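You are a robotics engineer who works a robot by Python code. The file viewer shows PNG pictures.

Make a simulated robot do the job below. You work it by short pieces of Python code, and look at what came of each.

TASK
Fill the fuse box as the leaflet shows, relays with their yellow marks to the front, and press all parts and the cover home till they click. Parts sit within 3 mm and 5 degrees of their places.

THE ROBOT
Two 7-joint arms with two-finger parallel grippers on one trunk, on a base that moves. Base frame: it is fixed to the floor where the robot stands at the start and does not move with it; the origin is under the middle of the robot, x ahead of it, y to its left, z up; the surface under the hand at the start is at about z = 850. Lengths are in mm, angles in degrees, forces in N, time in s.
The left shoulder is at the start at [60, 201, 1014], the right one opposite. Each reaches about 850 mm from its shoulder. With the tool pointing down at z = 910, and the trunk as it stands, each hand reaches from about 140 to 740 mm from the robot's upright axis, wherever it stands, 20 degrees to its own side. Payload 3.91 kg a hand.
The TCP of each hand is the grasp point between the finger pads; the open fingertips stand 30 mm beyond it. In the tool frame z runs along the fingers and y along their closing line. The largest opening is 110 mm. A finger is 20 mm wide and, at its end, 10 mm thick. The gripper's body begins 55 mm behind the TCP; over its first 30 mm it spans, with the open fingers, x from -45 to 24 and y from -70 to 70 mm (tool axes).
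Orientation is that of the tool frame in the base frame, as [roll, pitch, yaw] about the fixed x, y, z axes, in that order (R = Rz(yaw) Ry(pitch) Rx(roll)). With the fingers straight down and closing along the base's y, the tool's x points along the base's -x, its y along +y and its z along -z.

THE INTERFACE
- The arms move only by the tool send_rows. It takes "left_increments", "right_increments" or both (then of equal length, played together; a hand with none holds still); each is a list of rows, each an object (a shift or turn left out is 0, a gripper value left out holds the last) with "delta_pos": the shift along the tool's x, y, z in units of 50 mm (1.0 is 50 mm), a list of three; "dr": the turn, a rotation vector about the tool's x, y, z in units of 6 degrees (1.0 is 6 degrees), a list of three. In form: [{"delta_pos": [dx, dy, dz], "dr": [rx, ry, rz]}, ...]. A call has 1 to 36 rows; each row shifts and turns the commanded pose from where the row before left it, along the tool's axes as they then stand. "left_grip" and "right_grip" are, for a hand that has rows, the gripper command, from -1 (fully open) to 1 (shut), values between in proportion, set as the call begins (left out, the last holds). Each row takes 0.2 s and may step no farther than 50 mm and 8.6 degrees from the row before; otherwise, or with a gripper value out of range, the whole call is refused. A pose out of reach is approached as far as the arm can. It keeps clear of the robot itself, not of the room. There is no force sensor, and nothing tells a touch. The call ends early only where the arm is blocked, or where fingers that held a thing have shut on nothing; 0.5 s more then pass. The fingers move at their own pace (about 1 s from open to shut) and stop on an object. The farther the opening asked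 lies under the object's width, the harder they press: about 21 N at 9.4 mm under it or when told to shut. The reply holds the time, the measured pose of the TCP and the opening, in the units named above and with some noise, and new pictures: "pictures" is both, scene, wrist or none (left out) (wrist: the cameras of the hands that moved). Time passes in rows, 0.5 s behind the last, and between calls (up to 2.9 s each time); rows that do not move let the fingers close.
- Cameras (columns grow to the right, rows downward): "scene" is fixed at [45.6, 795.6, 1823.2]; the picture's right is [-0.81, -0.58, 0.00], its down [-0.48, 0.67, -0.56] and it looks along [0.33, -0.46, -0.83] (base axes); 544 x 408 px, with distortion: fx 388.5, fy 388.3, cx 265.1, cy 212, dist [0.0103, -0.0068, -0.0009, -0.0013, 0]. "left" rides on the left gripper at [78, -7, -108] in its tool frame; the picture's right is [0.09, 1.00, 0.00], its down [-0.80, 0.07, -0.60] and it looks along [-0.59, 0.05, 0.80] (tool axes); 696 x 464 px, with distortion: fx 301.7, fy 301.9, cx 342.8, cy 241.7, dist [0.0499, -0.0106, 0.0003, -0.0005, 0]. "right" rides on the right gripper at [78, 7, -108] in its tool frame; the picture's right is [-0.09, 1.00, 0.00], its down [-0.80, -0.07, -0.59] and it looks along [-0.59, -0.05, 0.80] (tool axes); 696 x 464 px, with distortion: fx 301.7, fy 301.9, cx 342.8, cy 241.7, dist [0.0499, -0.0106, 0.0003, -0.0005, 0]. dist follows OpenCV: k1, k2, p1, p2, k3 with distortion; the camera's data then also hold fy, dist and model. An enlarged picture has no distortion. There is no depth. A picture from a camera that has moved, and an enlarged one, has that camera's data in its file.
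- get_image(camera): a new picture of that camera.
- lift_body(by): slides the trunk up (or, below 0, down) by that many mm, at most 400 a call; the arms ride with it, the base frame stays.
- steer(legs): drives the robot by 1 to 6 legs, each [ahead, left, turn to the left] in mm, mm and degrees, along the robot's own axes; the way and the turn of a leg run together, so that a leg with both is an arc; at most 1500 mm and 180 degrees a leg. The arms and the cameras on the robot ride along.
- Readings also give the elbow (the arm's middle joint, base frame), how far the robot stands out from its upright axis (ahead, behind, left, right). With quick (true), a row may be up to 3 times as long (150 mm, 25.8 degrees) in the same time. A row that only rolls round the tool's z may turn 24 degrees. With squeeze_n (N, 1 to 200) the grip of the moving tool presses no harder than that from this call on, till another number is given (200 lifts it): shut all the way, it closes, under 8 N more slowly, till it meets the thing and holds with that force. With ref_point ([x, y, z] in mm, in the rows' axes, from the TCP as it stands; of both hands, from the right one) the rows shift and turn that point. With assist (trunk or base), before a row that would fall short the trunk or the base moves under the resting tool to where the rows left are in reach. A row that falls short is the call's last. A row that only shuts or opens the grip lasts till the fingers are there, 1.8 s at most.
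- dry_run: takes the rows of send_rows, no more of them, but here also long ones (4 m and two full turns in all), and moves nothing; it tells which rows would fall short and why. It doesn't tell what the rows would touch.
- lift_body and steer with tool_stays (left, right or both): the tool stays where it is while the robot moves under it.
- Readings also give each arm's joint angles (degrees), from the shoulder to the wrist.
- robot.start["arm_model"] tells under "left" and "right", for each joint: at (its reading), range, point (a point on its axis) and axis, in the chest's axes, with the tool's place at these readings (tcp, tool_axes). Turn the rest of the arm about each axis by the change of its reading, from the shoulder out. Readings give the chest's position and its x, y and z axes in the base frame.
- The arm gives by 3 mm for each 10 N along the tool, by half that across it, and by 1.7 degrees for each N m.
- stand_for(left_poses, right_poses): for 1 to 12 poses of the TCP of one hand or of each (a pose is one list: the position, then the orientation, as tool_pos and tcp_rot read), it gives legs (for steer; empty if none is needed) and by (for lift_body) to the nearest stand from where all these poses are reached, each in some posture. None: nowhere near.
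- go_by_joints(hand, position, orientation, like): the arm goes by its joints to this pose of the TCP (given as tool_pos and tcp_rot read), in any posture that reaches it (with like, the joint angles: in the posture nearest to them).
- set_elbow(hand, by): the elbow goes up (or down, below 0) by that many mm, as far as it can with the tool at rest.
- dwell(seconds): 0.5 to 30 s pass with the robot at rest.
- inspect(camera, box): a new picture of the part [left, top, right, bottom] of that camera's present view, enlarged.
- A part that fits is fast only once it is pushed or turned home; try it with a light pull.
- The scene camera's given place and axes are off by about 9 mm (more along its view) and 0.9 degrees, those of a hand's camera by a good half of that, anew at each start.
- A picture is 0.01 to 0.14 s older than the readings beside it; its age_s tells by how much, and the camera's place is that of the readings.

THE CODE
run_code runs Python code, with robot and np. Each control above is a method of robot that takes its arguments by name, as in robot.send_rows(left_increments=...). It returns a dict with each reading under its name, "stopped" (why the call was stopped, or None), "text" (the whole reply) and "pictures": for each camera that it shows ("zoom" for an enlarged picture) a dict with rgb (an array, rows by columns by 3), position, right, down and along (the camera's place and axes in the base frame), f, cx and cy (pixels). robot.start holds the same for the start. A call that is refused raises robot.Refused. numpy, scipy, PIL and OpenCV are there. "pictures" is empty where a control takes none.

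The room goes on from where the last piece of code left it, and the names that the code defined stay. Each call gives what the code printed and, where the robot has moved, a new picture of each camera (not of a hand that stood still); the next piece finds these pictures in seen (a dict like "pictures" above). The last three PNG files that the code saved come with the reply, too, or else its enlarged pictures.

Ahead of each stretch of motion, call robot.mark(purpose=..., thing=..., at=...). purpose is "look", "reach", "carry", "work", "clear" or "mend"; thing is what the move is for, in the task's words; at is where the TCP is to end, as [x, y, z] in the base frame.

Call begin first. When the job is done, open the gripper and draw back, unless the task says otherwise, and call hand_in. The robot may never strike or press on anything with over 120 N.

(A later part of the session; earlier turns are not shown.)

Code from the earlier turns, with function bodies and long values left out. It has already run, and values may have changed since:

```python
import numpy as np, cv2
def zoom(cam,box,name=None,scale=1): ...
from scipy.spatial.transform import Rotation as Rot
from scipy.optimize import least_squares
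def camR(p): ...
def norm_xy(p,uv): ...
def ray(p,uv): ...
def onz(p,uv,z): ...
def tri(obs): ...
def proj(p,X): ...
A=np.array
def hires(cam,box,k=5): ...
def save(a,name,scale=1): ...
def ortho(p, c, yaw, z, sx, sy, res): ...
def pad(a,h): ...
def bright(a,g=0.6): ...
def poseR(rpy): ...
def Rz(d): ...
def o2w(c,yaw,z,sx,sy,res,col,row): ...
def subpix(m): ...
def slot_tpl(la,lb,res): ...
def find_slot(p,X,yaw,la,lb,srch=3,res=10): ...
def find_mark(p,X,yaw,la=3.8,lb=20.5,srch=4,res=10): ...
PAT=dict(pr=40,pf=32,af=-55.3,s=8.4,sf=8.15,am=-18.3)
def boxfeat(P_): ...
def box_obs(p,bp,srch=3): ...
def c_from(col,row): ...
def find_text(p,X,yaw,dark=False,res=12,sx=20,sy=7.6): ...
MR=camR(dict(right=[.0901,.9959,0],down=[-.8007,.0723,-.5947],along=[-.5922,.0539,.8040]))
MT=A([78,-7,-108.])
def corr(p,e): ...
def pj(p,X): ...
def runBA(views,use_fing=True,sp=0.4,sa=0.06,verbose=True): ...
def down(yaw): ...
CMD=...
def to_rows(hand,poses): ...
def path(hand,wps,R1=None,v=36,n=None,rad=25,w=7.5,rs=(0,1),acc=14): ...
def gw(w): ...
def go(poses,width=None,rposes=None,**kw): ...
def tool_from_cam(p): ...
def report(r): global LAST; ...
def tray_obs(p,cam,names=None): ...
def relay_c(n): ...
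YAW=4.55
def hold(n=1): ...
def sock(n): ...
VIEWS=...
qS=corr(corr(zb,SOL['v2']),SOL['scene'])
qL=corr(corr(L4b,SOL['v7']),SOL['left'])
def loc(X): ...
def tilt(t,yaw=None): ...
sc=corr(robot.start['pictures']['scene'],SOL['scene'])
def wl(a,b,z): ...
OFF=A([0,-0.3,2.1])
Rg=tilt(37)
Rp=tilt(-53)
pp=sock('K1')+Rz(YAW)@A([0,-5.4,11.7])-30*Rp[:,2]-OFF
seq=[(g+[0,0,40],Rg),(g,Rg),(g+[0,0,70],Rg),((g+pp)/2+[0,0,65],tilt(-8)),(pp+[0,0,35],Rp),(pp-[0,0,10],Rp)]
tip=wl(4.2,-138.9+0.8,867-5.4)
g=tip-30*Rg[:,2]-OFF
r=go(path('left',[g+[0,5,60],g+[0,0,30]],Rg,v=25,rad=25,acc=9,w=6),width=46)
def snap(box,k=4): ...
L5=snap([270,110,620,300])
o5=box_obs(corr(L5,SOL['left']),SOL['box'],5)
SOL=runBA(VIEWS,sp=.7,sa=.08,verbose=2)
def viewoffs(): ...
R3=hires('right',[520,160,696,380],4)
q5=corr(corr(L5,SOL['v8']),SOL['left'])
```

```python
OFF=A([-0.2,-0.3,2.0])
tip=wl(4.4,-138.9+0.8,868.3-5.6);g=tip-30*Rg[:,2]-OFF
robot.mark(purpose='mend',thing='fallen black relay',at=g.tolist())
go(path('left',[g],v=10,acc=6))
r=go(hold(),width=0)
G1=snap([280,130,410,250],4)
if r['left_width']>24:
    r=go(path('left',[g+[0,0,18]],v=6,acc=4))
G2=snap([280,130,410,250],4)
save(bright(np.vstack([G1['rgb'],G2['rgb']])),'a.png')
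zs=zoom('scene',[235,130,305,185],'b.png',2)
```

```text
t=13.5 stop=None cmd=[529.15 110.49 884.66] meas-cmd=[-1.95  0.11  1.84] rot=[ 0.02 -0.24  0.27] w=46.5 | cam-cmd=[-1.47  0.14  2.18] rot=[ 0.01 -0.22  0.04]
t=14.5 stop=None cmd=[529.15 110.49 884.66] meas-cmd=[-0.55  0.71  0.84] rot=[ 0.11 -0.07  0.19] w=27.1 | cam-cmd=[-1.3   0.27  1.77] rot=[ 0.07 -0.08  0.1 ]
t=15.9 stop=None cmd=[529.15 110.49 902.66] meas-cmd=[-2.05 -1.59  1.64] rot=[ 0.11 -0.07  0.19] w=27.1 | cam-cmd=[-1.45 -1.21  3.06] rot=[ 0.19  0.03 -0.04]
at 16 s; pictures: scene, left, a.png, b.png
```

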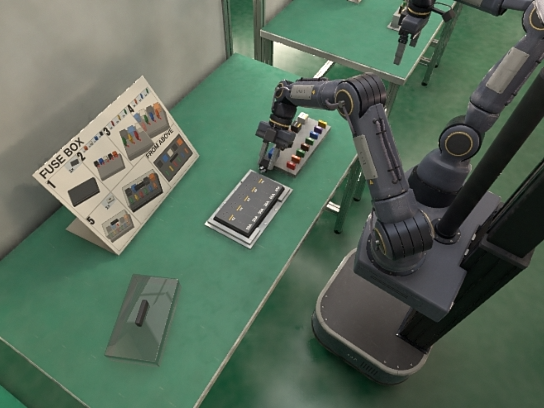

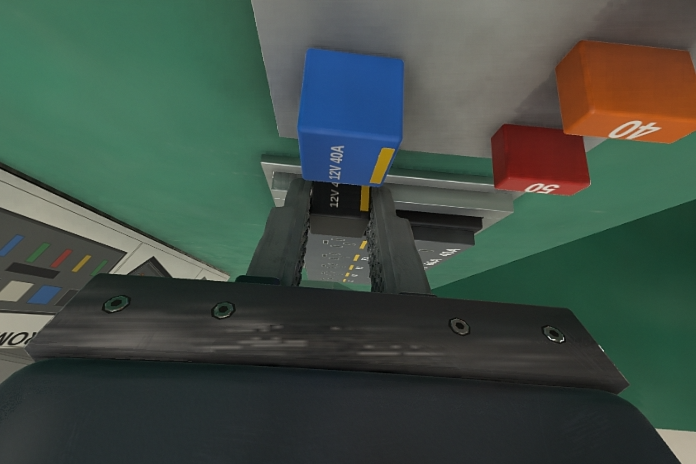

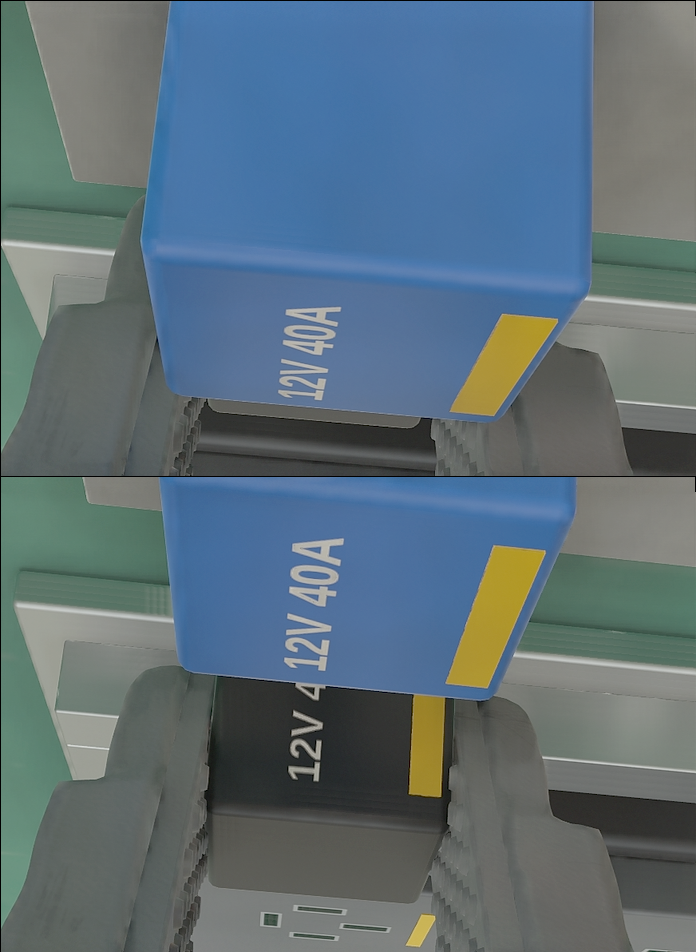

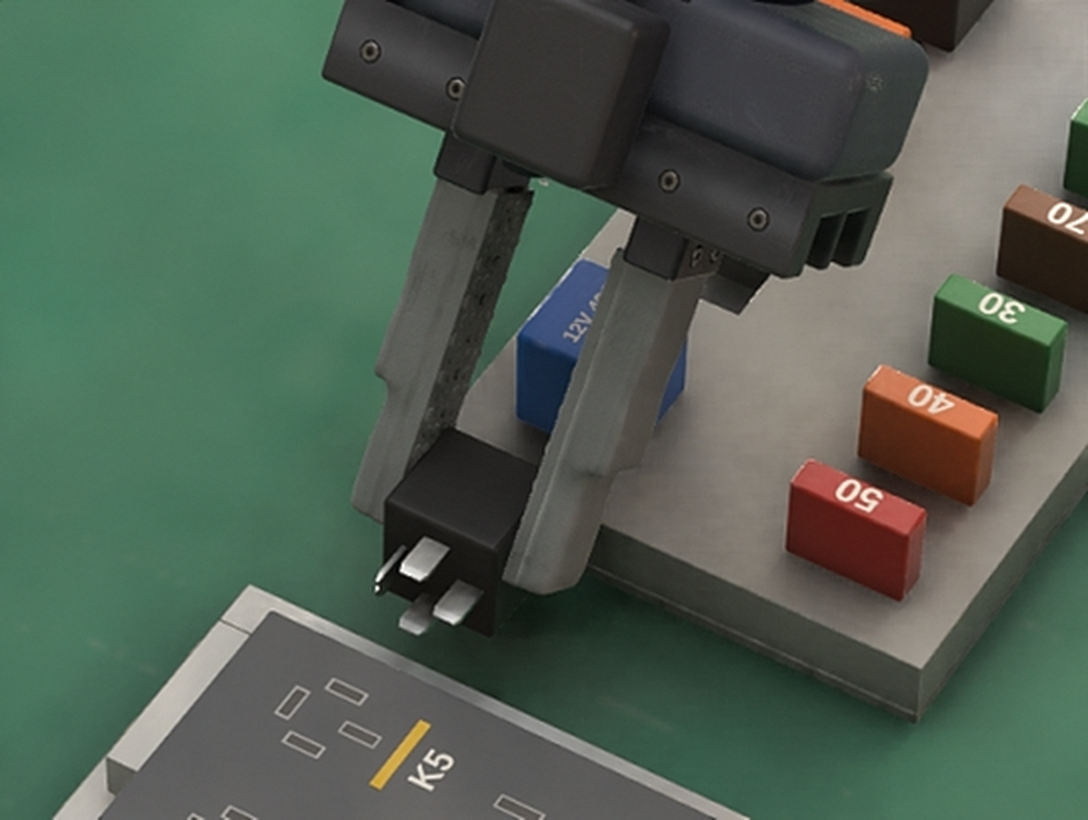

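```python
def rpath(ref,wps,R1=None,**kw):
    p,R=CMD['left'];CMD['tmp']=[p+R@ref,R]
    return [(q-Q@ref,Q) for q,Q in path('tmp',wps,R1,**kw)]
ref=Rg.T@(wl(4.4,-138.9,868.3)-g-OFF);print(ref)
k=sock('K1');c0=CMD['left'][0]+Rg@ref
pp=rpath(ref,[[c0[0],c0[1],940],[k[0],k[1],938],k+[0,0,12.5+11+8]-OFF],tilt(-53),v=20,acc=6,rad=[15,12],rs=(.08,.9),w=6.5)
print(len(pp))
robot.mark(purpose='mend',thing='black relay to socket K1',at=(pp[-1][0]-[0,0,19]).tolist())
r=go(pp);print(r['left_joint angles'])
L6=snap([280,60,540,290],5)
save(L6,'a.png')
uv=proj(sc,k+[0,0,20])[0]
zs=zoom('scene',[uv[0]-30,uv[1]-22,uv[0]+30,uv[1]+23],'b.png',2)
```

```text
[-2.73  0.   25.05]
25
t=21.9 stop=None cmd=[504.81 363.79 934.15] meas-cmd=[ 0.19 -1.89  0.95] rot=[ 0.1   0.01 -0.15] w=27.1 | cam-cmd=[-0.27 -1.73  1.28] rot=[-0.05 -0.19 -0.17]
[31.6, 41.4, -4.0, 67.4, 31.3, 88.8, 53.0]
at 22 s; pictures: scene, left, a.png, b.png
```

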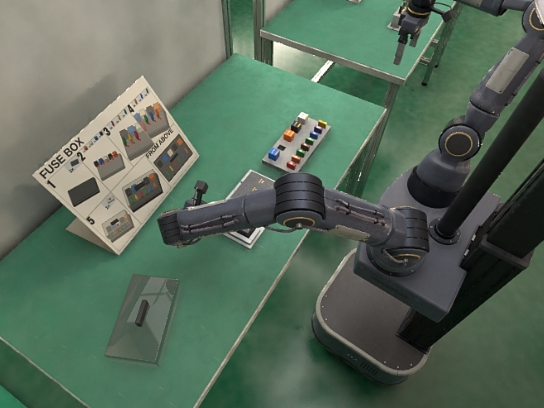

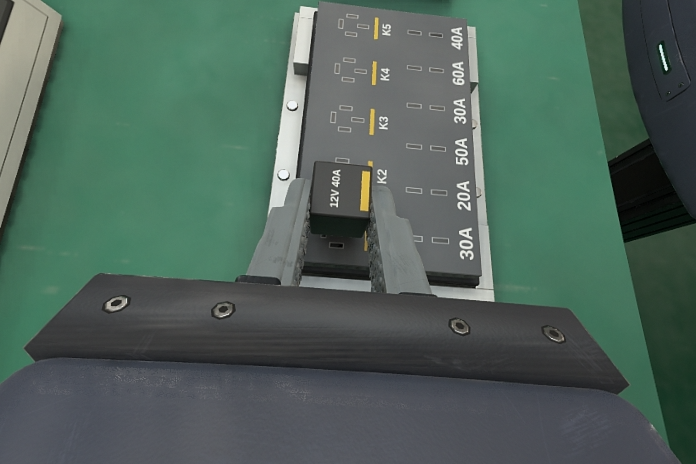

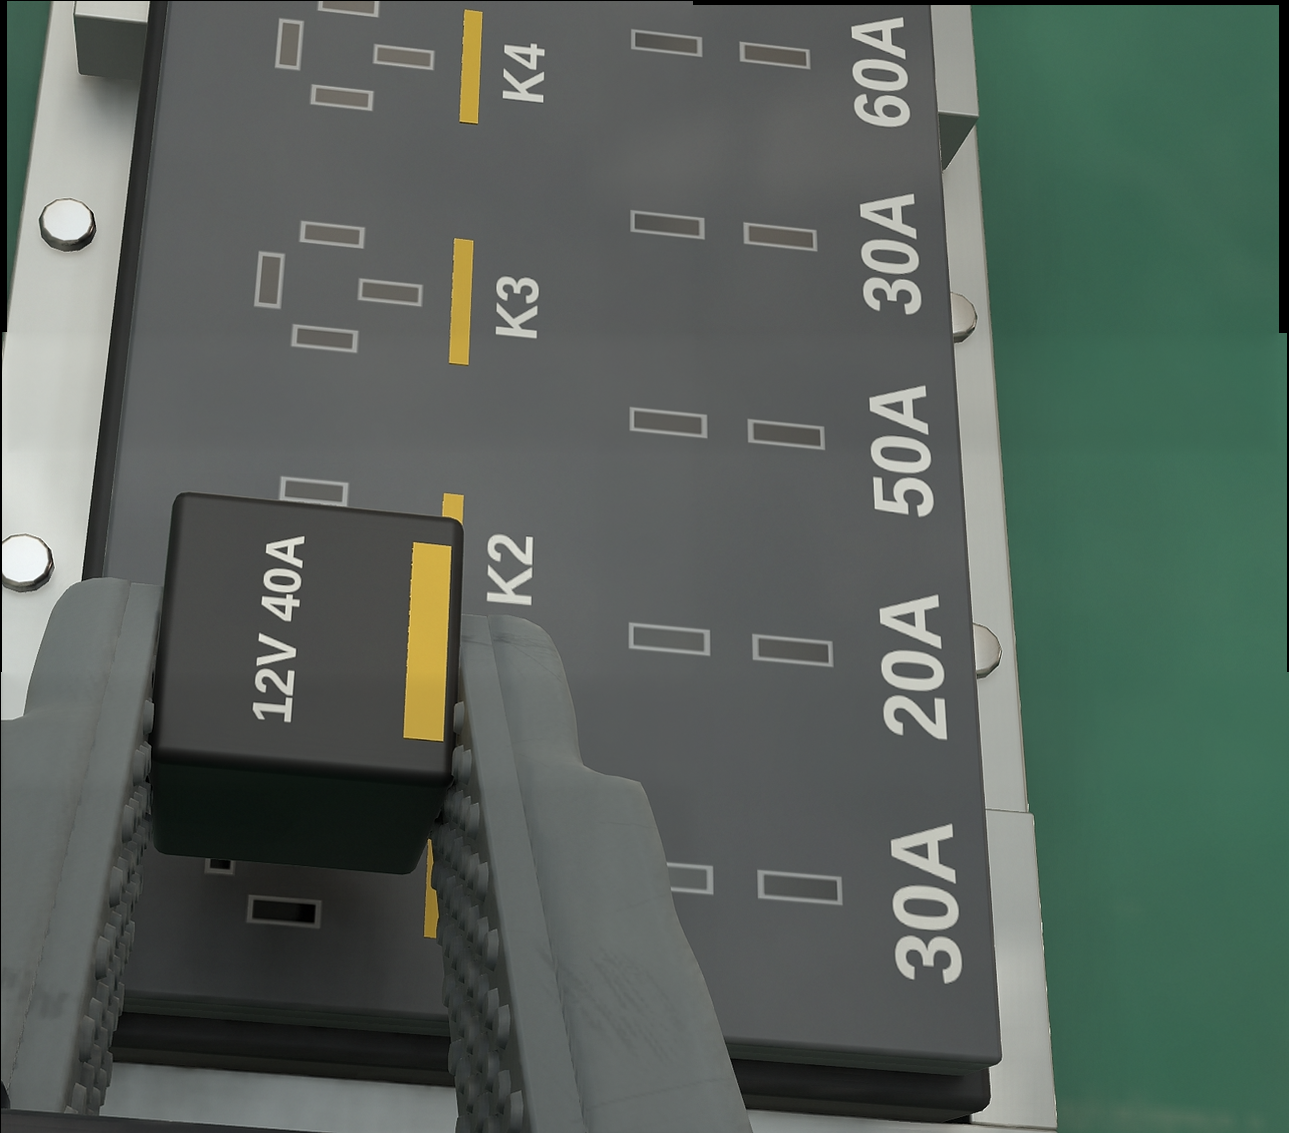

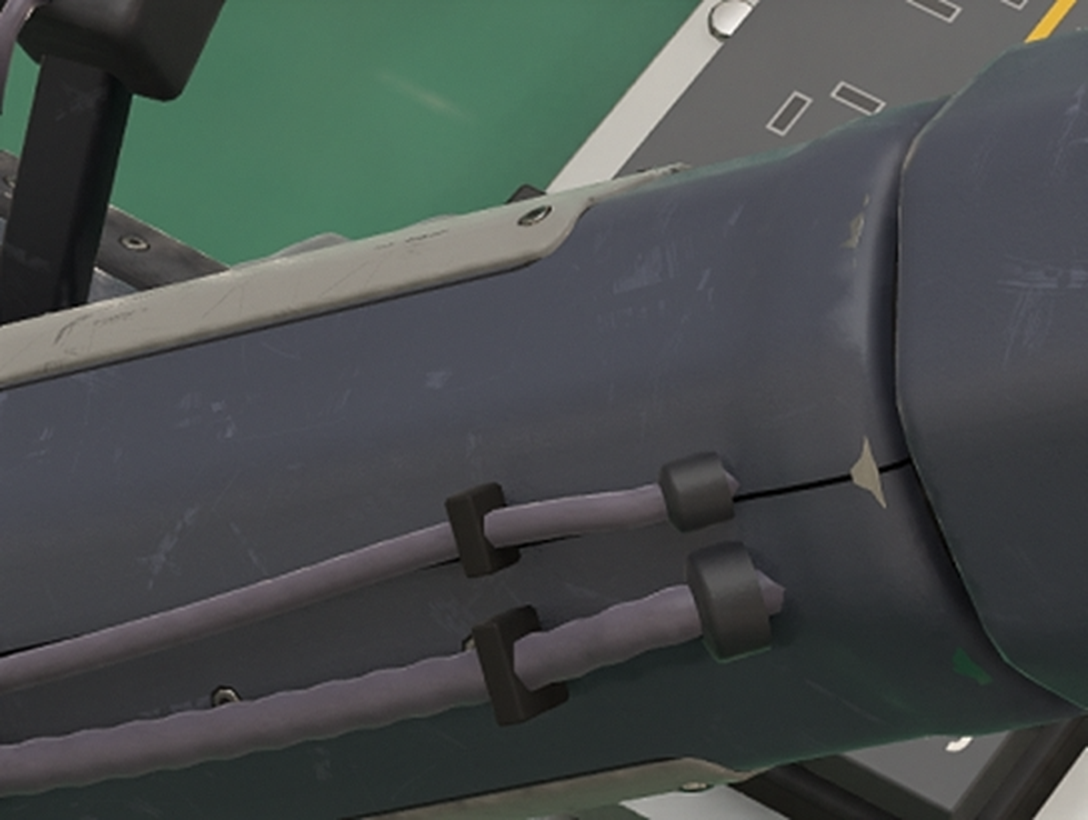

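```python
o6=box_obs(corr(L6,SOL['left']),SOL['box'],4);o6={a:b for a,b in o6.items() if a not in('K2e','K2m','K1m','F1n','K4e')};print(list(o6))
VIEWS.append(dict(cam='left',p=L6,o=o6))
SOL=runBA(VIEWS,sp=.7,sa=.08,verbose=2);viewoffs()
PAT=dict(zip(PAT,SOL['pat']))
def Q(i,p=None): return corr(corr(VIEWS[i]['p'] if p is None else p,SOL[f'v{i}']),SOL[VIEWS[i]['cam']])
def face(q,c,R,ha,hb,res=15):
    a=ha-np.arange(int(2*ha*res)+1)/res;b=hb-np.arange(int(2*hb*res)+1)/res
    aa,bb=np.meshgrid(a,b,indexing='ij');uv=pj(q,c+np.stack([aa,bb,0*aa],-1)@R.T).astype(np.float32)
    return cv2.remap(q['rgb'],uv[...,0],uv[...,1],cv2.INTER_CUBIC).astype(np.float32),aa,bb
def relay_feats(q,c,R):
    im,aa,bb=face(q,c,R,16,16)
    base=np.median(im[(aa<0)&(aa>-6)&(abs(bb)<9)],0);d=np.linalg.norm(im-base,axis=2)
    reg=(aa>-1)&(aa<8)&(abs(bb)<11.5);hi=np.percentile(d[reg],93);m=((d>hi/2)&reg).astype(np.uint8)
    # two words
    pts=[];bm=bb[m>0];mid=(bm.max()+bm.min())/2
    for sel in (bb>mid+0.15,bb<=mid+0.15):
        w=(m>0)&sel;pts.append([aa[w].mean(),bb[w].mean()])
    yel=np.median(im[(abs(aa+10.85)<1)&(abs(bb)<7)],0);v=yel-base
    al=(im-base)@v/(v@v);off=np.linalg.norm(im-base-al[...,None]*v,axis=2)
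    n,lab,st,ce=cv2.connectedComponentsWithStats(cv2.morphologyEx(((al>.5)&(off<.35*np.linalg.norm(v))).astype(np.uint8),cv2.MORPH_OPEN,np.ones((9,9))))
    w=lab==lab[int((16+10.85)*15),16*15];P=np.stack([aa[w],bb[w]],1);mu=P.mean(0);ev,evec=np.linalg.eigh(np.cov(P.T))
    ax=evec[:,1]*np.sign(evec[1,1])*np.sqrt(3*ev[1]);pts+=[mu+ax,mu-ax]
    return np.c_[A(pts),np.zeros(4)]
YAW=SOL['box'][3]
T=[]
for i,n in((3,'blackA'),(3,'orange'),(3,'blue'),(5,'blackA')):
    f_=relay_feats(Q(i),relay_c(n),Rz(YAW));print(n,f_[:,:2].ravel());T.append(f_)
RT=np.mean([T[0],T[3]],0)
def sil(q,c,R,dims,rad,sides,srch=1.5):
    # measured silhouette offsets (mm) of rounded box edges; c = top centre
    out=[];ha,hb,H=dims;cam=R.T@(q['position']-c)
    for (ax,sg,top,span) in sides:
        for t in np.linspace(-span,span,7):
            e=A([t,sg*(hb-rad),0]) if ax=='b' else A([sg*(ha-rad),t,0]);e[2]=-rad if top else -H+rad
            dirn=A([1,0,0.]) if ax=='b' else A([0,1,0.])
            nrm=np.cross(dirn,e-cam);nrm/=np.linalg.norm(nrm)
            if nrm@(e-A([0,0,-H/2]))<0:nrm=-nrm
            s_=np.arange(-srch,srch+.01,.04);tt=np.linspace(-.6,.6,7)
            X=e+(rad+s_)[:,None,None]*nrm+tt[None,:,None]*dirn
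            uv=pj(q,c+X@R.T).astype(np.float32);pr=cv2.remap(q['rgb'].astype(np.float32),uv[...,0],uv[...,1],cv2.INTER_LINEAR).mean(1)
            from scipy.ndimage import gaussian_filter1d as gf
            gr=np.linalg.norm(gf(pr,2.5,axis=0,order=1),axis=1);j=np.argmax(gr)
            out.append((e,dirn,nrm,pj(q,c+R@(e+(rad+s_[j])*nrm)),s_[j],gr[j]))
    return out
for i,n in((3,'blackA'),(3,'blue'),(5,'blackA')):
    o=sil(Q(i),relay_c(n),Rz(YAW),(14,14,25),1.5,[('b',1,True,9),('b',-1,False,9),('a',1,True,9),('a',-1,True,9)],1.0)
    print(n,np.median(A([x[4] for x in o]).reshape(-1,7),1))
o=sil(Q(3),relay_c('orange'),Rz(YAW),(14,14,25),1.5,[('b',1,True,9),('b',-1,False,9),('a',1,True,9),('a',-1,True,9)],.8)
print('orange',np.median(A([x[4] for x in o]).reshape(-1,7),1))
```

```text
['K1w', 'K3n', 'K3s', 'K3w', 'K3e', 'K3m', 'K4s', 'K4w', 'K4m', 'F1s', 'F2n', 'F2s', 'F3n', 'F3s', 'F4n', 'F4s', 'F5n', 'F5s']
left [ 1.26  1.72  3.51 -0.19  0.17 -0.68] +- [0.27 0.36 0.79 0.06 0.06 0.08]
box [512.01 265.6  887.21   4.56] +- [0.39 0.42 0.6  0.08]
pat [ 39.96  31.97 -54.83   8.3    8.12 -18.17] +- [0.07 0.06 0.1  0.02 0.02 0.04]
zr [896.82] +- [0.61]
zf [892.03] +- [0.61]
v0 [ 0.44 -0.3   0.05  0.01 -0.03 -0.01] +- 
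v1 [ 0.12  0.48  0.29 -0.01  0.01  0.03] +- 
v2 [-0.06  0.12  0.07  0.01  0.01 -0.  ] +- 
v3 [-0.03  0.05 -0.27 -0.    0.03 -0.03] +- 
v4 [ 0.01 -0.48 -0.2   0.03  0.02 -0.03] +- 
v5 [ 0.09 -0.04  0.61 -0.   -0.01  0.01] +- 
v6 [ 0.52  0.53 -0.66 -0.02  0.02  0.01] +- 
v7 [ 0.7   0.05  0.52  0.02  0.02 -0.01] +- 
v8 [-0.74 -0.1  -1.3  -0.01  0.    0.07] +- 
v9 [-0.69 -0.21  0.01 -0.   -0.01 -0.06] +- 
rms [0.06 0.1  0.07 0.03 0.03 0.03 0.05 0.08 0.09 0.06] cam shift in tool [-3.35  1.56  1.8 ]
0 [-0.05 -0.16  0.43] [-0.02  0.02 -0.05]
3 [-0.19 -0.73  1.87] [ 0.12 -0.18 -0.07]
5 [-0.28  0.49  2.37] [ 0.05 -0.05 -0.14]
6 [-0.79 -0.13  2.31] [ 0.18 -0.01 -0.17]
7 [ 0.41 -2.67  1.65] [ 0.09  0.06 -0.12]
8 [-0.37 -0.68  1.45] [ 0.01 -0.11 -0.05]
9 [ 0.47 -1.83  1.28] [-0.04 -0.18 -0.11]
blackA [  2.85   5.52   2.81  -4.89 -10.86  10.04 -10.94 -10.11]
orange [  2.85   5.46   2.83  -4.9  -10.91  10.11 -10.89  -9.76]
blue [  2.94   5.6    2.91  -4.77 -10.79  10.07 -10.84  -9.99]
blackA [  2.92   5.59   2.89  -4.81 -10.82  10.06 -10.84 -10.14]
blackA [-0.2   0.6  -0.24  0.08]
blue [ 0.    0.84 -0.12 -0.04]
blackA [-0.24  0.72 -0.16  0.  ]
orange [-0.12  0.12 -0.16  0.08]
at 22 s; pictures: none, as the robot has not moved
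```

```python
RT=np.mean([T[0],T[3]],0)+[0.1,0.04,0]
RD=(13.9,13.9,26.7)
def relay_c(n): return A([*SOL['r_'+n],SOL['zr'][0]])+Rz(YAW)@A([10.75,0,0])
def fit_relay(q,c,R,sides,sig=(1.5,.3,.5),verbose=True):
    R0_=R.copy()
    for it in range(4):
        f_=relay_feats(q,c,R);uv=pj(q,c+f_@R.T);mmpp=np.linalg.norm(c-q['position'])/q['f']
        so=sil(q,c,R,RD,1.5,sides,1.2) if it>0 else []
        def res(x):
            Rn=R0_@Rot.from_rotvec(np.radians(x[3:])).as_matrix();cn=x[:3]
            r=[((pj(q,cn+RT@Rn.T)-uv)*mmpp/0.05).ravel(),x[3:]/A(sig)]
            for e,dirn,nrm,u,_,_ in so:
                o,d=ray(q,u);n_=np.cross(Rn@dirn,d);n_/=np.linalg.norm(n_)
                r.append([(abs((o-(cn+Rn@e))@n_)-1.5)/0.2])
            return np.concatenate(r)
        o=least_squares(res,np.r_[c,np.degrees(Rot.from_matrix(R0_.T@R).as_rotvec())],loss='soft_l1')
        c=o.x[:3];R=R0_@Rot.from_rotvec(np.radians(o.x[3:])).as_matrix()
    if verbose: print('fit res',o.fun[:11],np.median(o.fun[11:].reshape(-1,7),1),'sd',np.sqrt(np.diag(np.linalg.inv(o.jac.T@o.jac))))
    return c,R
def rel(c,R,name,H=26.7):
    B=Rz(YAW);k=sock(name)
    print(name,'top',B.T@(c-k),'bottom',B.T@(c-R[:,2]*H-k),'tips',B.T@(c-R[:,2]*(H+11)-k),'rot',np.degrees(Rot.from_matrix(B.T@R).as_rotvec()))
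q=Q(9);c=onz(q,(428,641),sock('K1')[2]+44.5)+Rz(YAW)@A([10.75,0,0])
c,R=fit_relay(q,c,Rz(YAW),[('b',-1,True,9),('b',1,False,9)]);rel(c,R,'K1')
tc,tR=tool_from_cam(corr(L6,SOL['v9']));print('in tool',tR.T@(c-tc),'finger low corner z',(tc+tR@A([-10,0,30]))[2]-(c[2]-26.7))
```

```text
fit res [-0.11  1.09 -0.02  1.75 -0.41 -2.58  0.54 -0.14  1.91 -0.93 -0.48] [-0.41 -0.17] sd [0.03 0.19 0.34 0.32 0.4  0.17]
K1 top [ 1.01 -5.74 46.69] bottom [ 1.14 -4.41 20.03] tips [ 1.2  -3.86  9.04] rot [ 2.86 -0.28 -0.24]
in tool [12.24 -0.11 18.82] finger low corner z 2.204189518816065
at 22 s; pictures: none, as the robot has not moved
```

```python
print(norm_xy(G2,(426,319.5))*1500,norm_xy(L6,(423.5,739.5))*1500)
for G in(G1,G2):
    qq=corr(G,SOL['left']);print([loc(onz(qq,uv,882.3+(18 if G is G2 else 0))) for uv in[(225,414),(405,427)]]);tray_obs(G,'left',['r_blue'])
for sg in(.05,1.5,10):
    c1,R1_=fit_relay(q,c,Rz(YAW),[('b',-1,True,9),('b',1,False,9)],sig=(sg,.3,.5));rel(c1,R1_,'K1')
def draw(q,c,R,D,box=None,extra=()):
    im=bright(q['rgb'],.7).copy();ha,hb,H=D
    V=A([[a,b,z] for a in(-ha,ha) for b in(-hb,hb) for z in(0,-H)]);uv=pj(q,c+V@R.T)
    for i in range(8):
        for j in(1,2,4):
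            if i&j==0: cv2.line(im,tuple((uv[i]*16).astype(int).tolist()),tuple((uv[i|j]*16).astype(int).tolist()),(255,0,255),1,cv2.LINE_AA,4)
    for X in extra: cv2.circle(im,tuple((pj(q,X)*16).astype(int).tolist()),32,(255,0,0),-1,cv2.LINE_AA,4)
    l,t=np.maximum(uv.min(0)-90,0).astype(int);r_,b=(uv.max(0)+90).astype(int)
    return im[t:b,l:r_]
save(draw(q,c,R,RD,extra=c+RT@R.T),'a.png',1.6)
save(np.hstack([face(q,c,R,16,16)[0],face(Q(5),relay_c('blackA'),Rz(YAW),16,16)[0]]).clip(0,255).astype(np.uint8),'b.png')
print(relay_feats(q,c,R),RT)
```

```text
[[ 108.29 -153.24]] [[ 106.93 -153.7 ]]
[array([  14.7 , -138.04,  882.3 ]), array([  -7.37, -139.14,  882.3 ])]
r_blue [ 0.3  -0.92  0.  ]
[array([  14.64, -135.27,  900.3 ]), array([  -8.11, -136.24,  900.3 ])]
r_blue [0.3  0.69 0.  ]
fit res [-0.47 11.07 -0.47  6.48  0.16  8.08  0.55 -0.61  1.47 -0.3   0.18] [-0.65  2.56] sd [0.03 0.28 0.48 0.12 0.31 0.18]
K1 top [ 1.   -5.29 46.8 ] bottom [ 1.04 -5.26 20.1 ] tips [ 1.06 -5.25  9.1 ] rot [ 0.07 -0.09  0.09]
fit res [-0.16  1.2   0.11  1.75 -0.43 -2.35  0.47 -0.27  1.92 -1.04 -0.54] [-0.35 -0.2 ] sd [0.03 0.19 0.34 0.33 0.43 0.17]
K1 top [ 1.01 -5.74 46.69] bottom [ 1.16 -4.4  20.03] tips [ 1.22 -3.84  9.04] rot [ 2.88 -0.31 -0.27]
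fit res [-0.11  0.92  0.08  1.54 -0.4  -2.29  0.42 -0.19  0.29 -0.89 -0.56] [-0.37 -0.22] sd [0.03 0.18 0.33 0.3  0.39 0.17]
K1 top [ 1.01 -5.75 46.68] bottom [ 1.14 -4.39 20.02] tips [ 1.19 -3.83  9.03] rot [ 2.93 -0.27 -0.28]
[[  2.99   5.54   0.  ]
 [  2.96  -4.91   0.  ]
 [-10.76  10.21   0.  ]
 [-10.78 -10.06   0.  ]] [[  2.99   5.6    0.  ]
 [  2.95  -4.81   0.  ]
 [-10.74  10.09   0.  ]
 [-10.79 -10.09   0.  ]]
at 22 s; pictures: a.png, b.png
```

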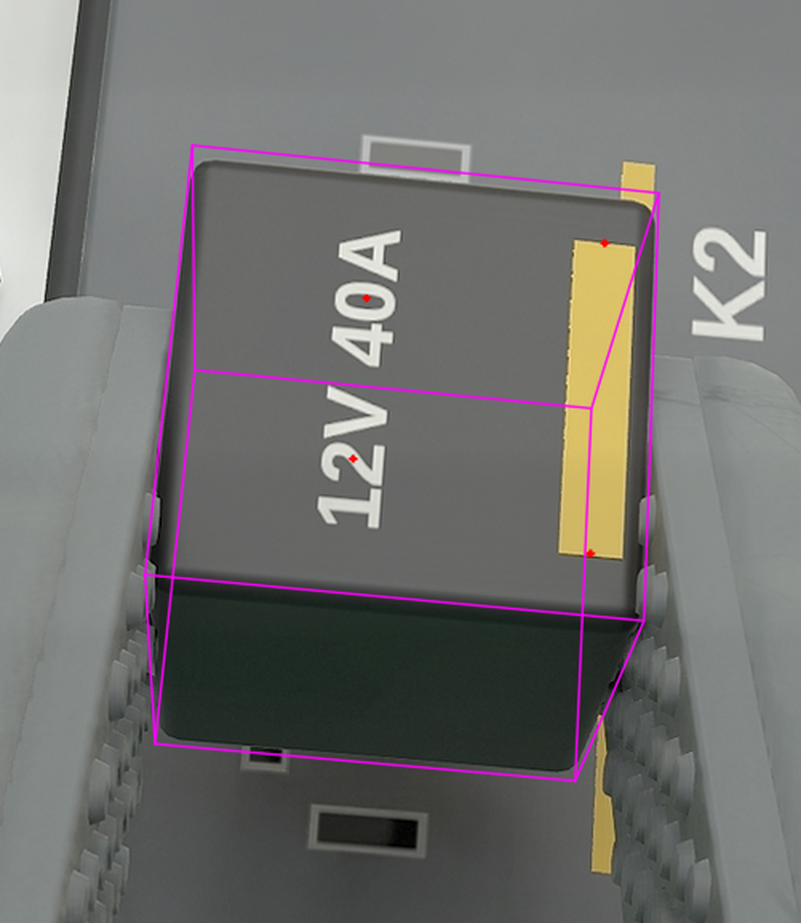

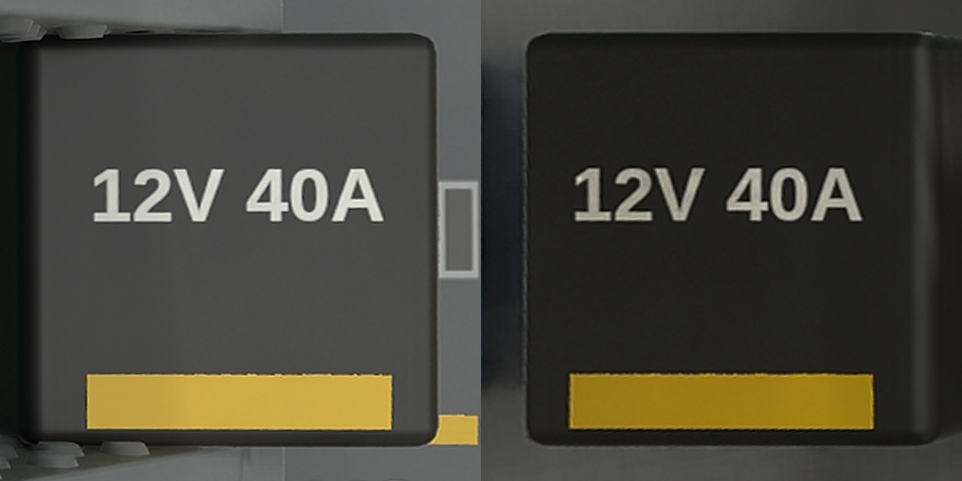

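```python
def campose(p,skip=(),srch=4):
    q0=corr(p,SOL['left']);o=box_obs(q0,SOL['box'],srch);F=boxfeat(PAT)
    o={a:b for a,b in o.items() if a not in skip and a[-1]!='m'}
    X=A([SOL['box'][:3]+Rz(YAW)@A([F[k][0],F[k][1],0]) for k in o]);U=A(list(o.values()))
    def res(x):
        q=corr(q0,x);d=np.linalg.norm(X-q['position'],axis=1)[:,None]
        return np.r_[((pj(q,X)-U)/q['f']*d/0.06).ravel(),x[:3]/1.0,x[3:]/0.08]
    s=least_squares(res,np.zeros(6),loss='soft_l1')
    print('campose n',len(o),'rms',round(np.sqrt(np.mean(s.fun[:-6]**2))*.06,3),s.x)
    return corr(q0,s.x)
def tool_true(q):
    R=camR(q)@Rot.from_rotvec(np.radians(SOL['left'][3:])).as_matrix().T;pos=q['position']-R@SOL['left'][:3];Rt=R@MR.T
    return pos-Rt@MT,Rt
def to_cam(q,c,R): Rc=camR(q);return Rc.T@(c-q['position']),Rc.T@R
def from_cam(q,h): Rc=camR(q);return q['position']+Rc@h[0],Rc@h[1]
def aim(c,R,name,h,H=26.7,rot=(1,0,0)):
    # command that brings the part's bottom h above the socket
    B=Rz(YAW);e=Rot.from_matrix(B.T@R).as_rotvec()*A(rot);D=B@Rot.from_rotvec(-e).as_matrix()@B.T
    tips=c-R[:,2]*(H+11);want=sock(name)+[0,0,h-11];p,Rc=CMD['left']
    return want+D@(p-tips),D@Rc
INH=to_cam(q,c,R)
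p1,R1_=aim(c,R,'K1',13.5)
r=go(path('left',[p1],R1_,v=5,acc=5))
def check_relay(name,sides,box=[290,100,480,270],sig=(1.5,.3,.5),k=4):
    global INH,q,c,R,PIC
    PIC=snap(box,k);q=campose(PIC);c,R=from_cam(q,INH)
    c,R=fit_relay(q,c,R,sides,sig=sig,verbose=False);rel(c,R,name)
    h=to_cam(q,c,R);tc,tR=tool_true(q)
    print('  slip',Rz(YAW).T@camR(q)@(h[0]-INH[0]),'true-cmd',Rz(YAW).T@(tc-CMD['left'][0]));INH=h
SD=[('b',-1,True,9),('b',1,False,9)]
check_relay('K1',SD);save(draw(q,c,R,RD),'a.png',1.6)
```

```text
t=22.8 stop=None cmd=[503.16 369.4  926.45] meas-cmd=[-0.16 -2.5   2.25] rot=[ 0.06  0.   -0.05] w=27.1 | cam-cmd=[ 0.89 -0.27  2.23] rot=[ 0.06 -0.04 -0.23]
campose n 8 rms 0.036 [-0.03 -0.92  0.85  0.04  0.   -0.08]
K1 top [ 0.42  0.42 40.88] bottom [ 0.59  0.55 14.18] tips [0.66 0.6  3.18] rot [ 0.28 -0.37 -0.39]
  slip [0.02 0.2  0.32] true-cmd [ 0.93 -1.57  1.75]
at 23 s; pictures: scene, left, a.png
```

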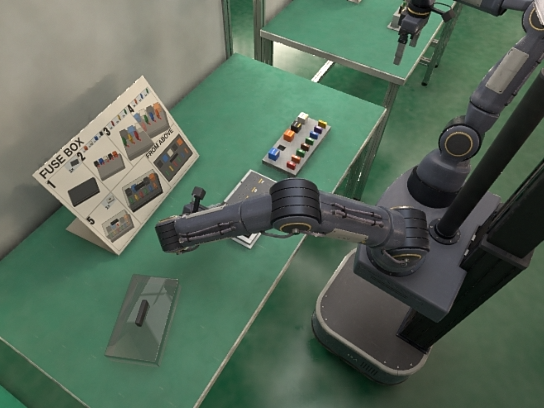

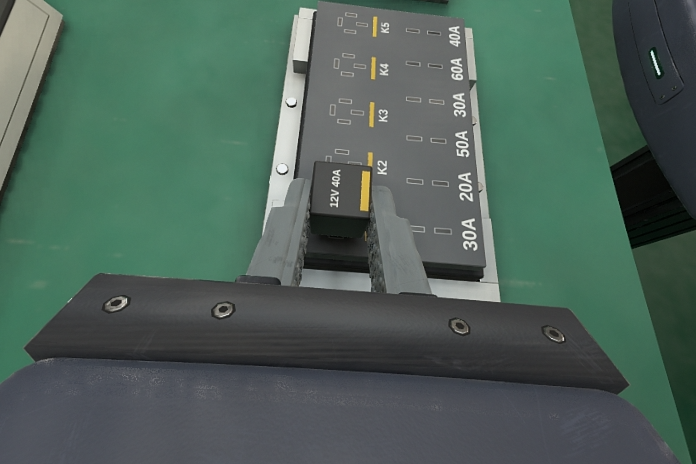

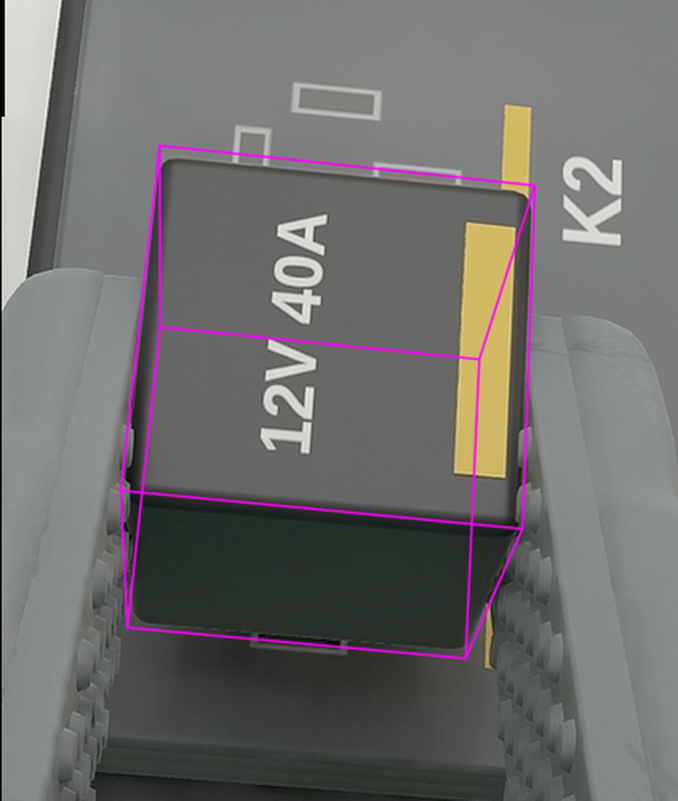

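```python
p1,R1_=aim(c,R,'K1',0,rot=(0,0,0));p1=p1+Rz(YAW)@A([.1,.1,0]);HOME=p1.copy()
robot.mark(purpose='work',thing='press black relay into K1',at=HOME.tolist())
def zrows(hs): return [(HOME+[0,0,h],CMD['left'][1]) for h in hs]
r=go(zrows([12.5,10.5,8,5.5,3.5]))
check_relay('K1',SD);save(draw(q,c,R,RD),'a.png',1.3)
```

```text
t=24.1 stop=None cmd=[502.64 368.85 915.77] meas-cmd=[ 0.46 -0.25  3.63] rot=[-0.14 -0.07 -0.07] w=27.1 | cam-cmd=[ 1.95 -0.46  3.79] rot=[-0.18 -0.22 -0.17]
campose n 10 rms 0.058 [ 0.62 -0.15 -0.42  0.02  0.07 -0.14]
K1 top [ 0.13  0.68 32.69] bottom [0.38 0.72 5.99] tips [ 0.49  0.73 -5.01] rot [ 0.07 -0.55 -0.28]
  slip [-0.01 -0.11 -0.16] true-cmd [ 1.17 -0.7   4.31]
at 24 s; pictures: scene, left, a.png
```

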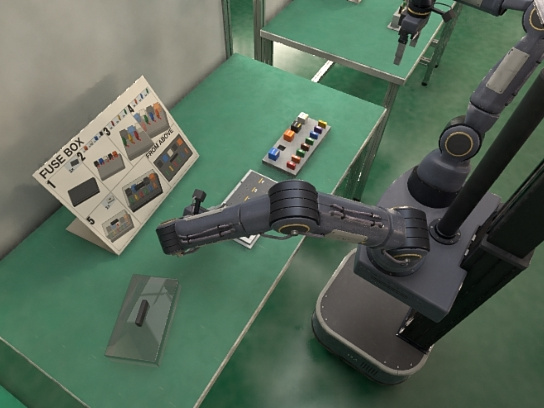

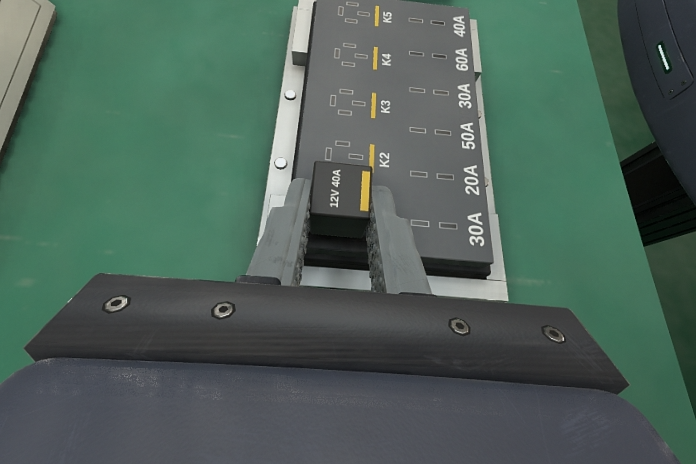

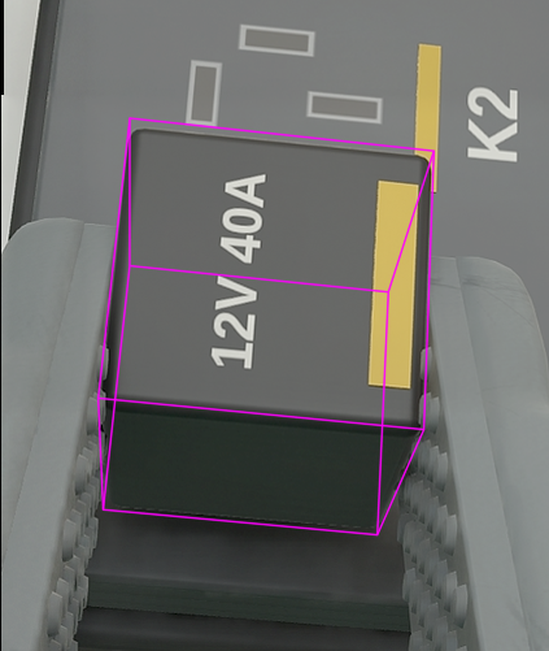

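```python
HOME+=Rz(YAW)@A([-.2,-.5,0])
r=go(zrows([1.5,-0.5,-2.5]))
check_relay('K1',SD);save(draw(q,c,R,RD),'a.png',1.3)
```

```text
t=25.1 stop=None cmd=[502.48 368.33 909.77] meas-cmd=[1.02 0.87 3.63] rot=[-0.32 -0.25 -0.02] w=27.1 | cam-cmd=[1.15 0.14 4.76] rot=[-0.28 -0.36 -0.11]
campose n 9 rms 0.051 [-0.16 -0.34 -0.57  0.04  0.05 -0.13]
K1 top [ 0.08  0.83 28.03] bottom [0.49 0.73 1.33] tips [ 0.65  0.69 -9.67] rot [-0.21 -0.87 -0.19]
  slip [0.02 0.09 0.18] true-cmd [ 1.29 -0.14  5.43]
at 25 s; pictures: scene, left, a.png
```

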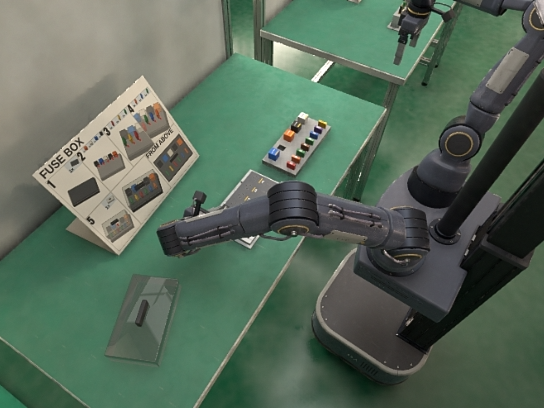

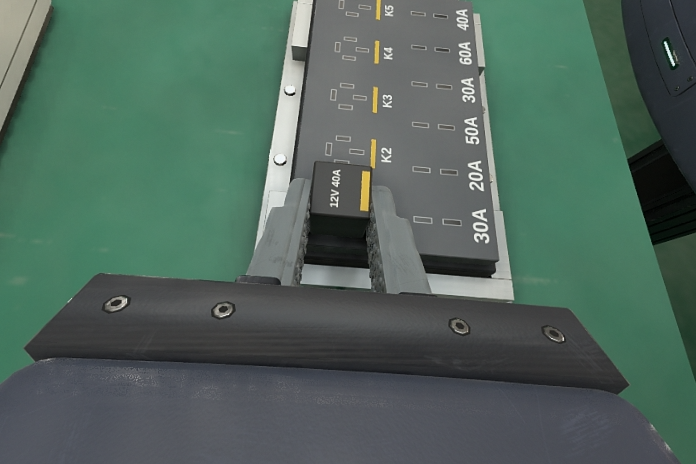

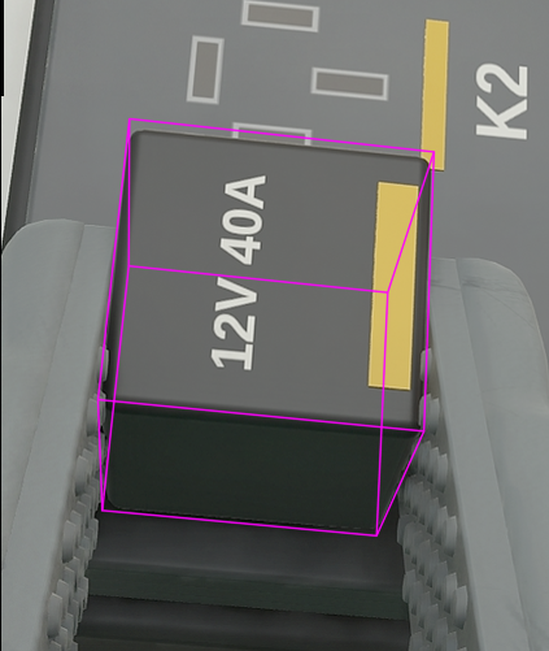

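```python
r=go(zrows([-5,-7.5]))
check_relay('K1',SD);save(draw(q,c,R,RD),'a.png',1.3)
```

```text
t=25.8 stop=None cmd=[502.48 368.33 904.77] meas-cmd=[ 1.12 -1.53  9.13] rot=[-0.51 -0.37  0.05] w=27.1 | cam-cmd=[1.54 0.32 9.7 ] rot=[-0.56 -0.4  -0.11]
campose n 9 rms 0.05 [ 0.34 -0.28  0.13 -0.03  0.   -0.14]
K1 top [ 0.05  0.84 27.25] bottom [0.51 0.68 0.56] tips [  0.7    0.62 -10.44] rot [-0.34 -0.98 -0.13]
  slip [ 0.02 -0.07 -0.1 ] true-cmd [ 1.24 -0.06  9.67]
at 26 s; pictures: scene, a.png
```

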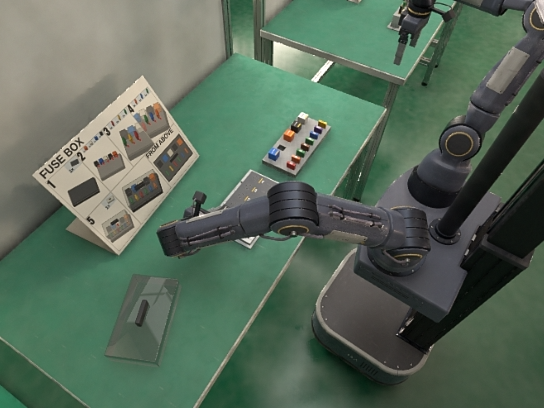

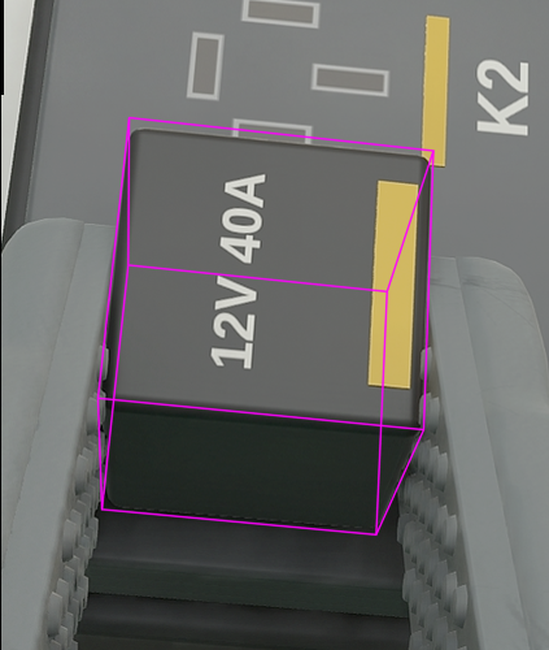

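```python
r=go(zrows([-10]))
check_relay('K1',SD)
robot.mark(purpose='work',thing='light pull on black relay',at=(HOME+[0,0,3.5]).tolist())
r=go(zrows([-4,1,3.5]))
check_relay('K1',SD);save(draw(q,c,R,RD),'a.png',1.3)
```

```text
t=26.3 stop=None cmd=[502.48 368.33 902.27] meas-cmd=[ 1.12 -1.53 11.53] rot=[-0.61 -0.49  0.01] w=27.1 | cam-cmd=[ 1.54  0.51 10.57] rot=[-0.66 -0.67 -0.1 ]
campose n 9 rms 0.053 [ 0.43 -0.81 -1.27  0.    0.07 -0.17]
K1 top [-0.01  0.97 27.32] bottom [0.55 0.71 0.63] tips [  0.78   0.61 -10.37] rot [-0.55 -1.2  -0.  ]
  slip [0.03 0.04 0.11] true-cmd [ 1.13  0.02 12.07]
t=27.3 stop=None cmd=[502.48 368.33 915.77] meas-cmd=[ 0.32  0.57 -0.77] rot=[ 0.18 -0.32  0.25] w=27.1 | cam-cmd=[ 0.83 -0.51 -0.63] rot=[ 0.21 -0.48  0.04]
campose n 9 rms 0.058 [-2.26  0.23  0.23  0.01  0.66 -0.15]
K1 top [ 0.4   0.56 27.54] bottom [0.63 0.72 0.84] tips [  0.72   0.79 -10.16] rot [ 0.34 -0.49 -0.1 ]
  slip [0.03 0.01 0.09] true-cmd [ 1.54 -0.4  -0.98]
at 27 s; pictures: scene, a.png
```

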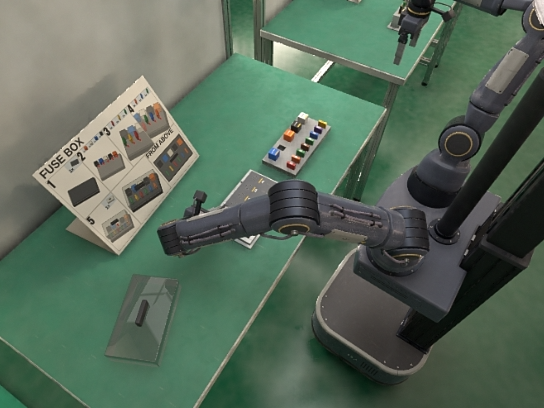

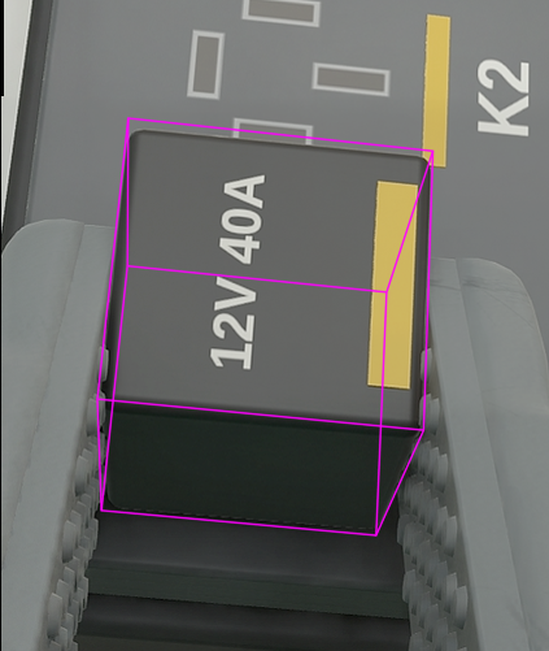

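```python
OFF=A([-0.3,0.0,2.1]);TIP=A([0,0,30.])
robot.mark(purpose='clear',thing='black relay',at=(HOME+[0,0,40]).tolist())
go(zrows([0.7]),width=46)
g=relay_c('blue')+[0,0,8]-OFF
robot.mark(purpose='reach',thing='blue relay',at=g.tolist())
t0=CMD['left'][0]+CMD['left'][1]@TIP
pp=rpath(TIP,[[t0[0],t0[1],940],[g[0],g[1],930],g-[0,0,30]],tilt(0),v=30,acc=8,rad=[15,15],rs=(.05,.75));print(len(pp))
r=go(pp)
def pre_relay(n):
    global INH,q,c,R,PIC
    PIC=snap([280,140,420,250],4);q=corr(PIC,SOL['left'])
    c,R=fit_relay(q,relay_c(n),Rz(YAW),SD,sig=(.1,.1,1),verbose=False);tc,tR=tool_true(q)
    print(n,'in tool',tR.T@(c-tc),'rot',np.degrees(Rot.from_matrix(Rz(YAW).T@R).as_rotvec()),'vs map',c-relay_c(n));INH=to_cam(q,c,R)
SD=[('b',1,True,9),('b',-1,False,9)]
pre_relay('blue');save(draw(q,c,R,RD),'a.png',1.3)
uv=proj(sc,sock('K1')+[0,0,12])[0]
zs=zoom('scene',[uv[0]-20,uv[1]-15,uv[0]+20,uv[1]+15],'b.png',1.5)
```

```text
t=28.1 stop=None cmd=[502.48 368.33 912.97] meas-cmd=[-1.98 -0.23  1.63] rot=[-0.05  0.11  0.18] w=45.9 | cam-cmd=[-0.11  0.97  0.82] rot=[-0.08  0.    0.03]
18
t=32.7 stop=None cmd=[532.22  66.79 902.72] meas-cmd=[-1.82 -2.09  0.88] rot=[ 0.02 -0.2  -0.06] w=45.9 | cam-cmd=[-2.04 -0.52  0.63] rot=[-0.02 -0.08 -0.08]
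blue in tool [-1.31 -1.5   6.84] rot [-0.17  0.01 -0.05] vs map [-0.34  0.9  -0.31]
at 33 s; pictures: scene, left, a.png, b.png
```

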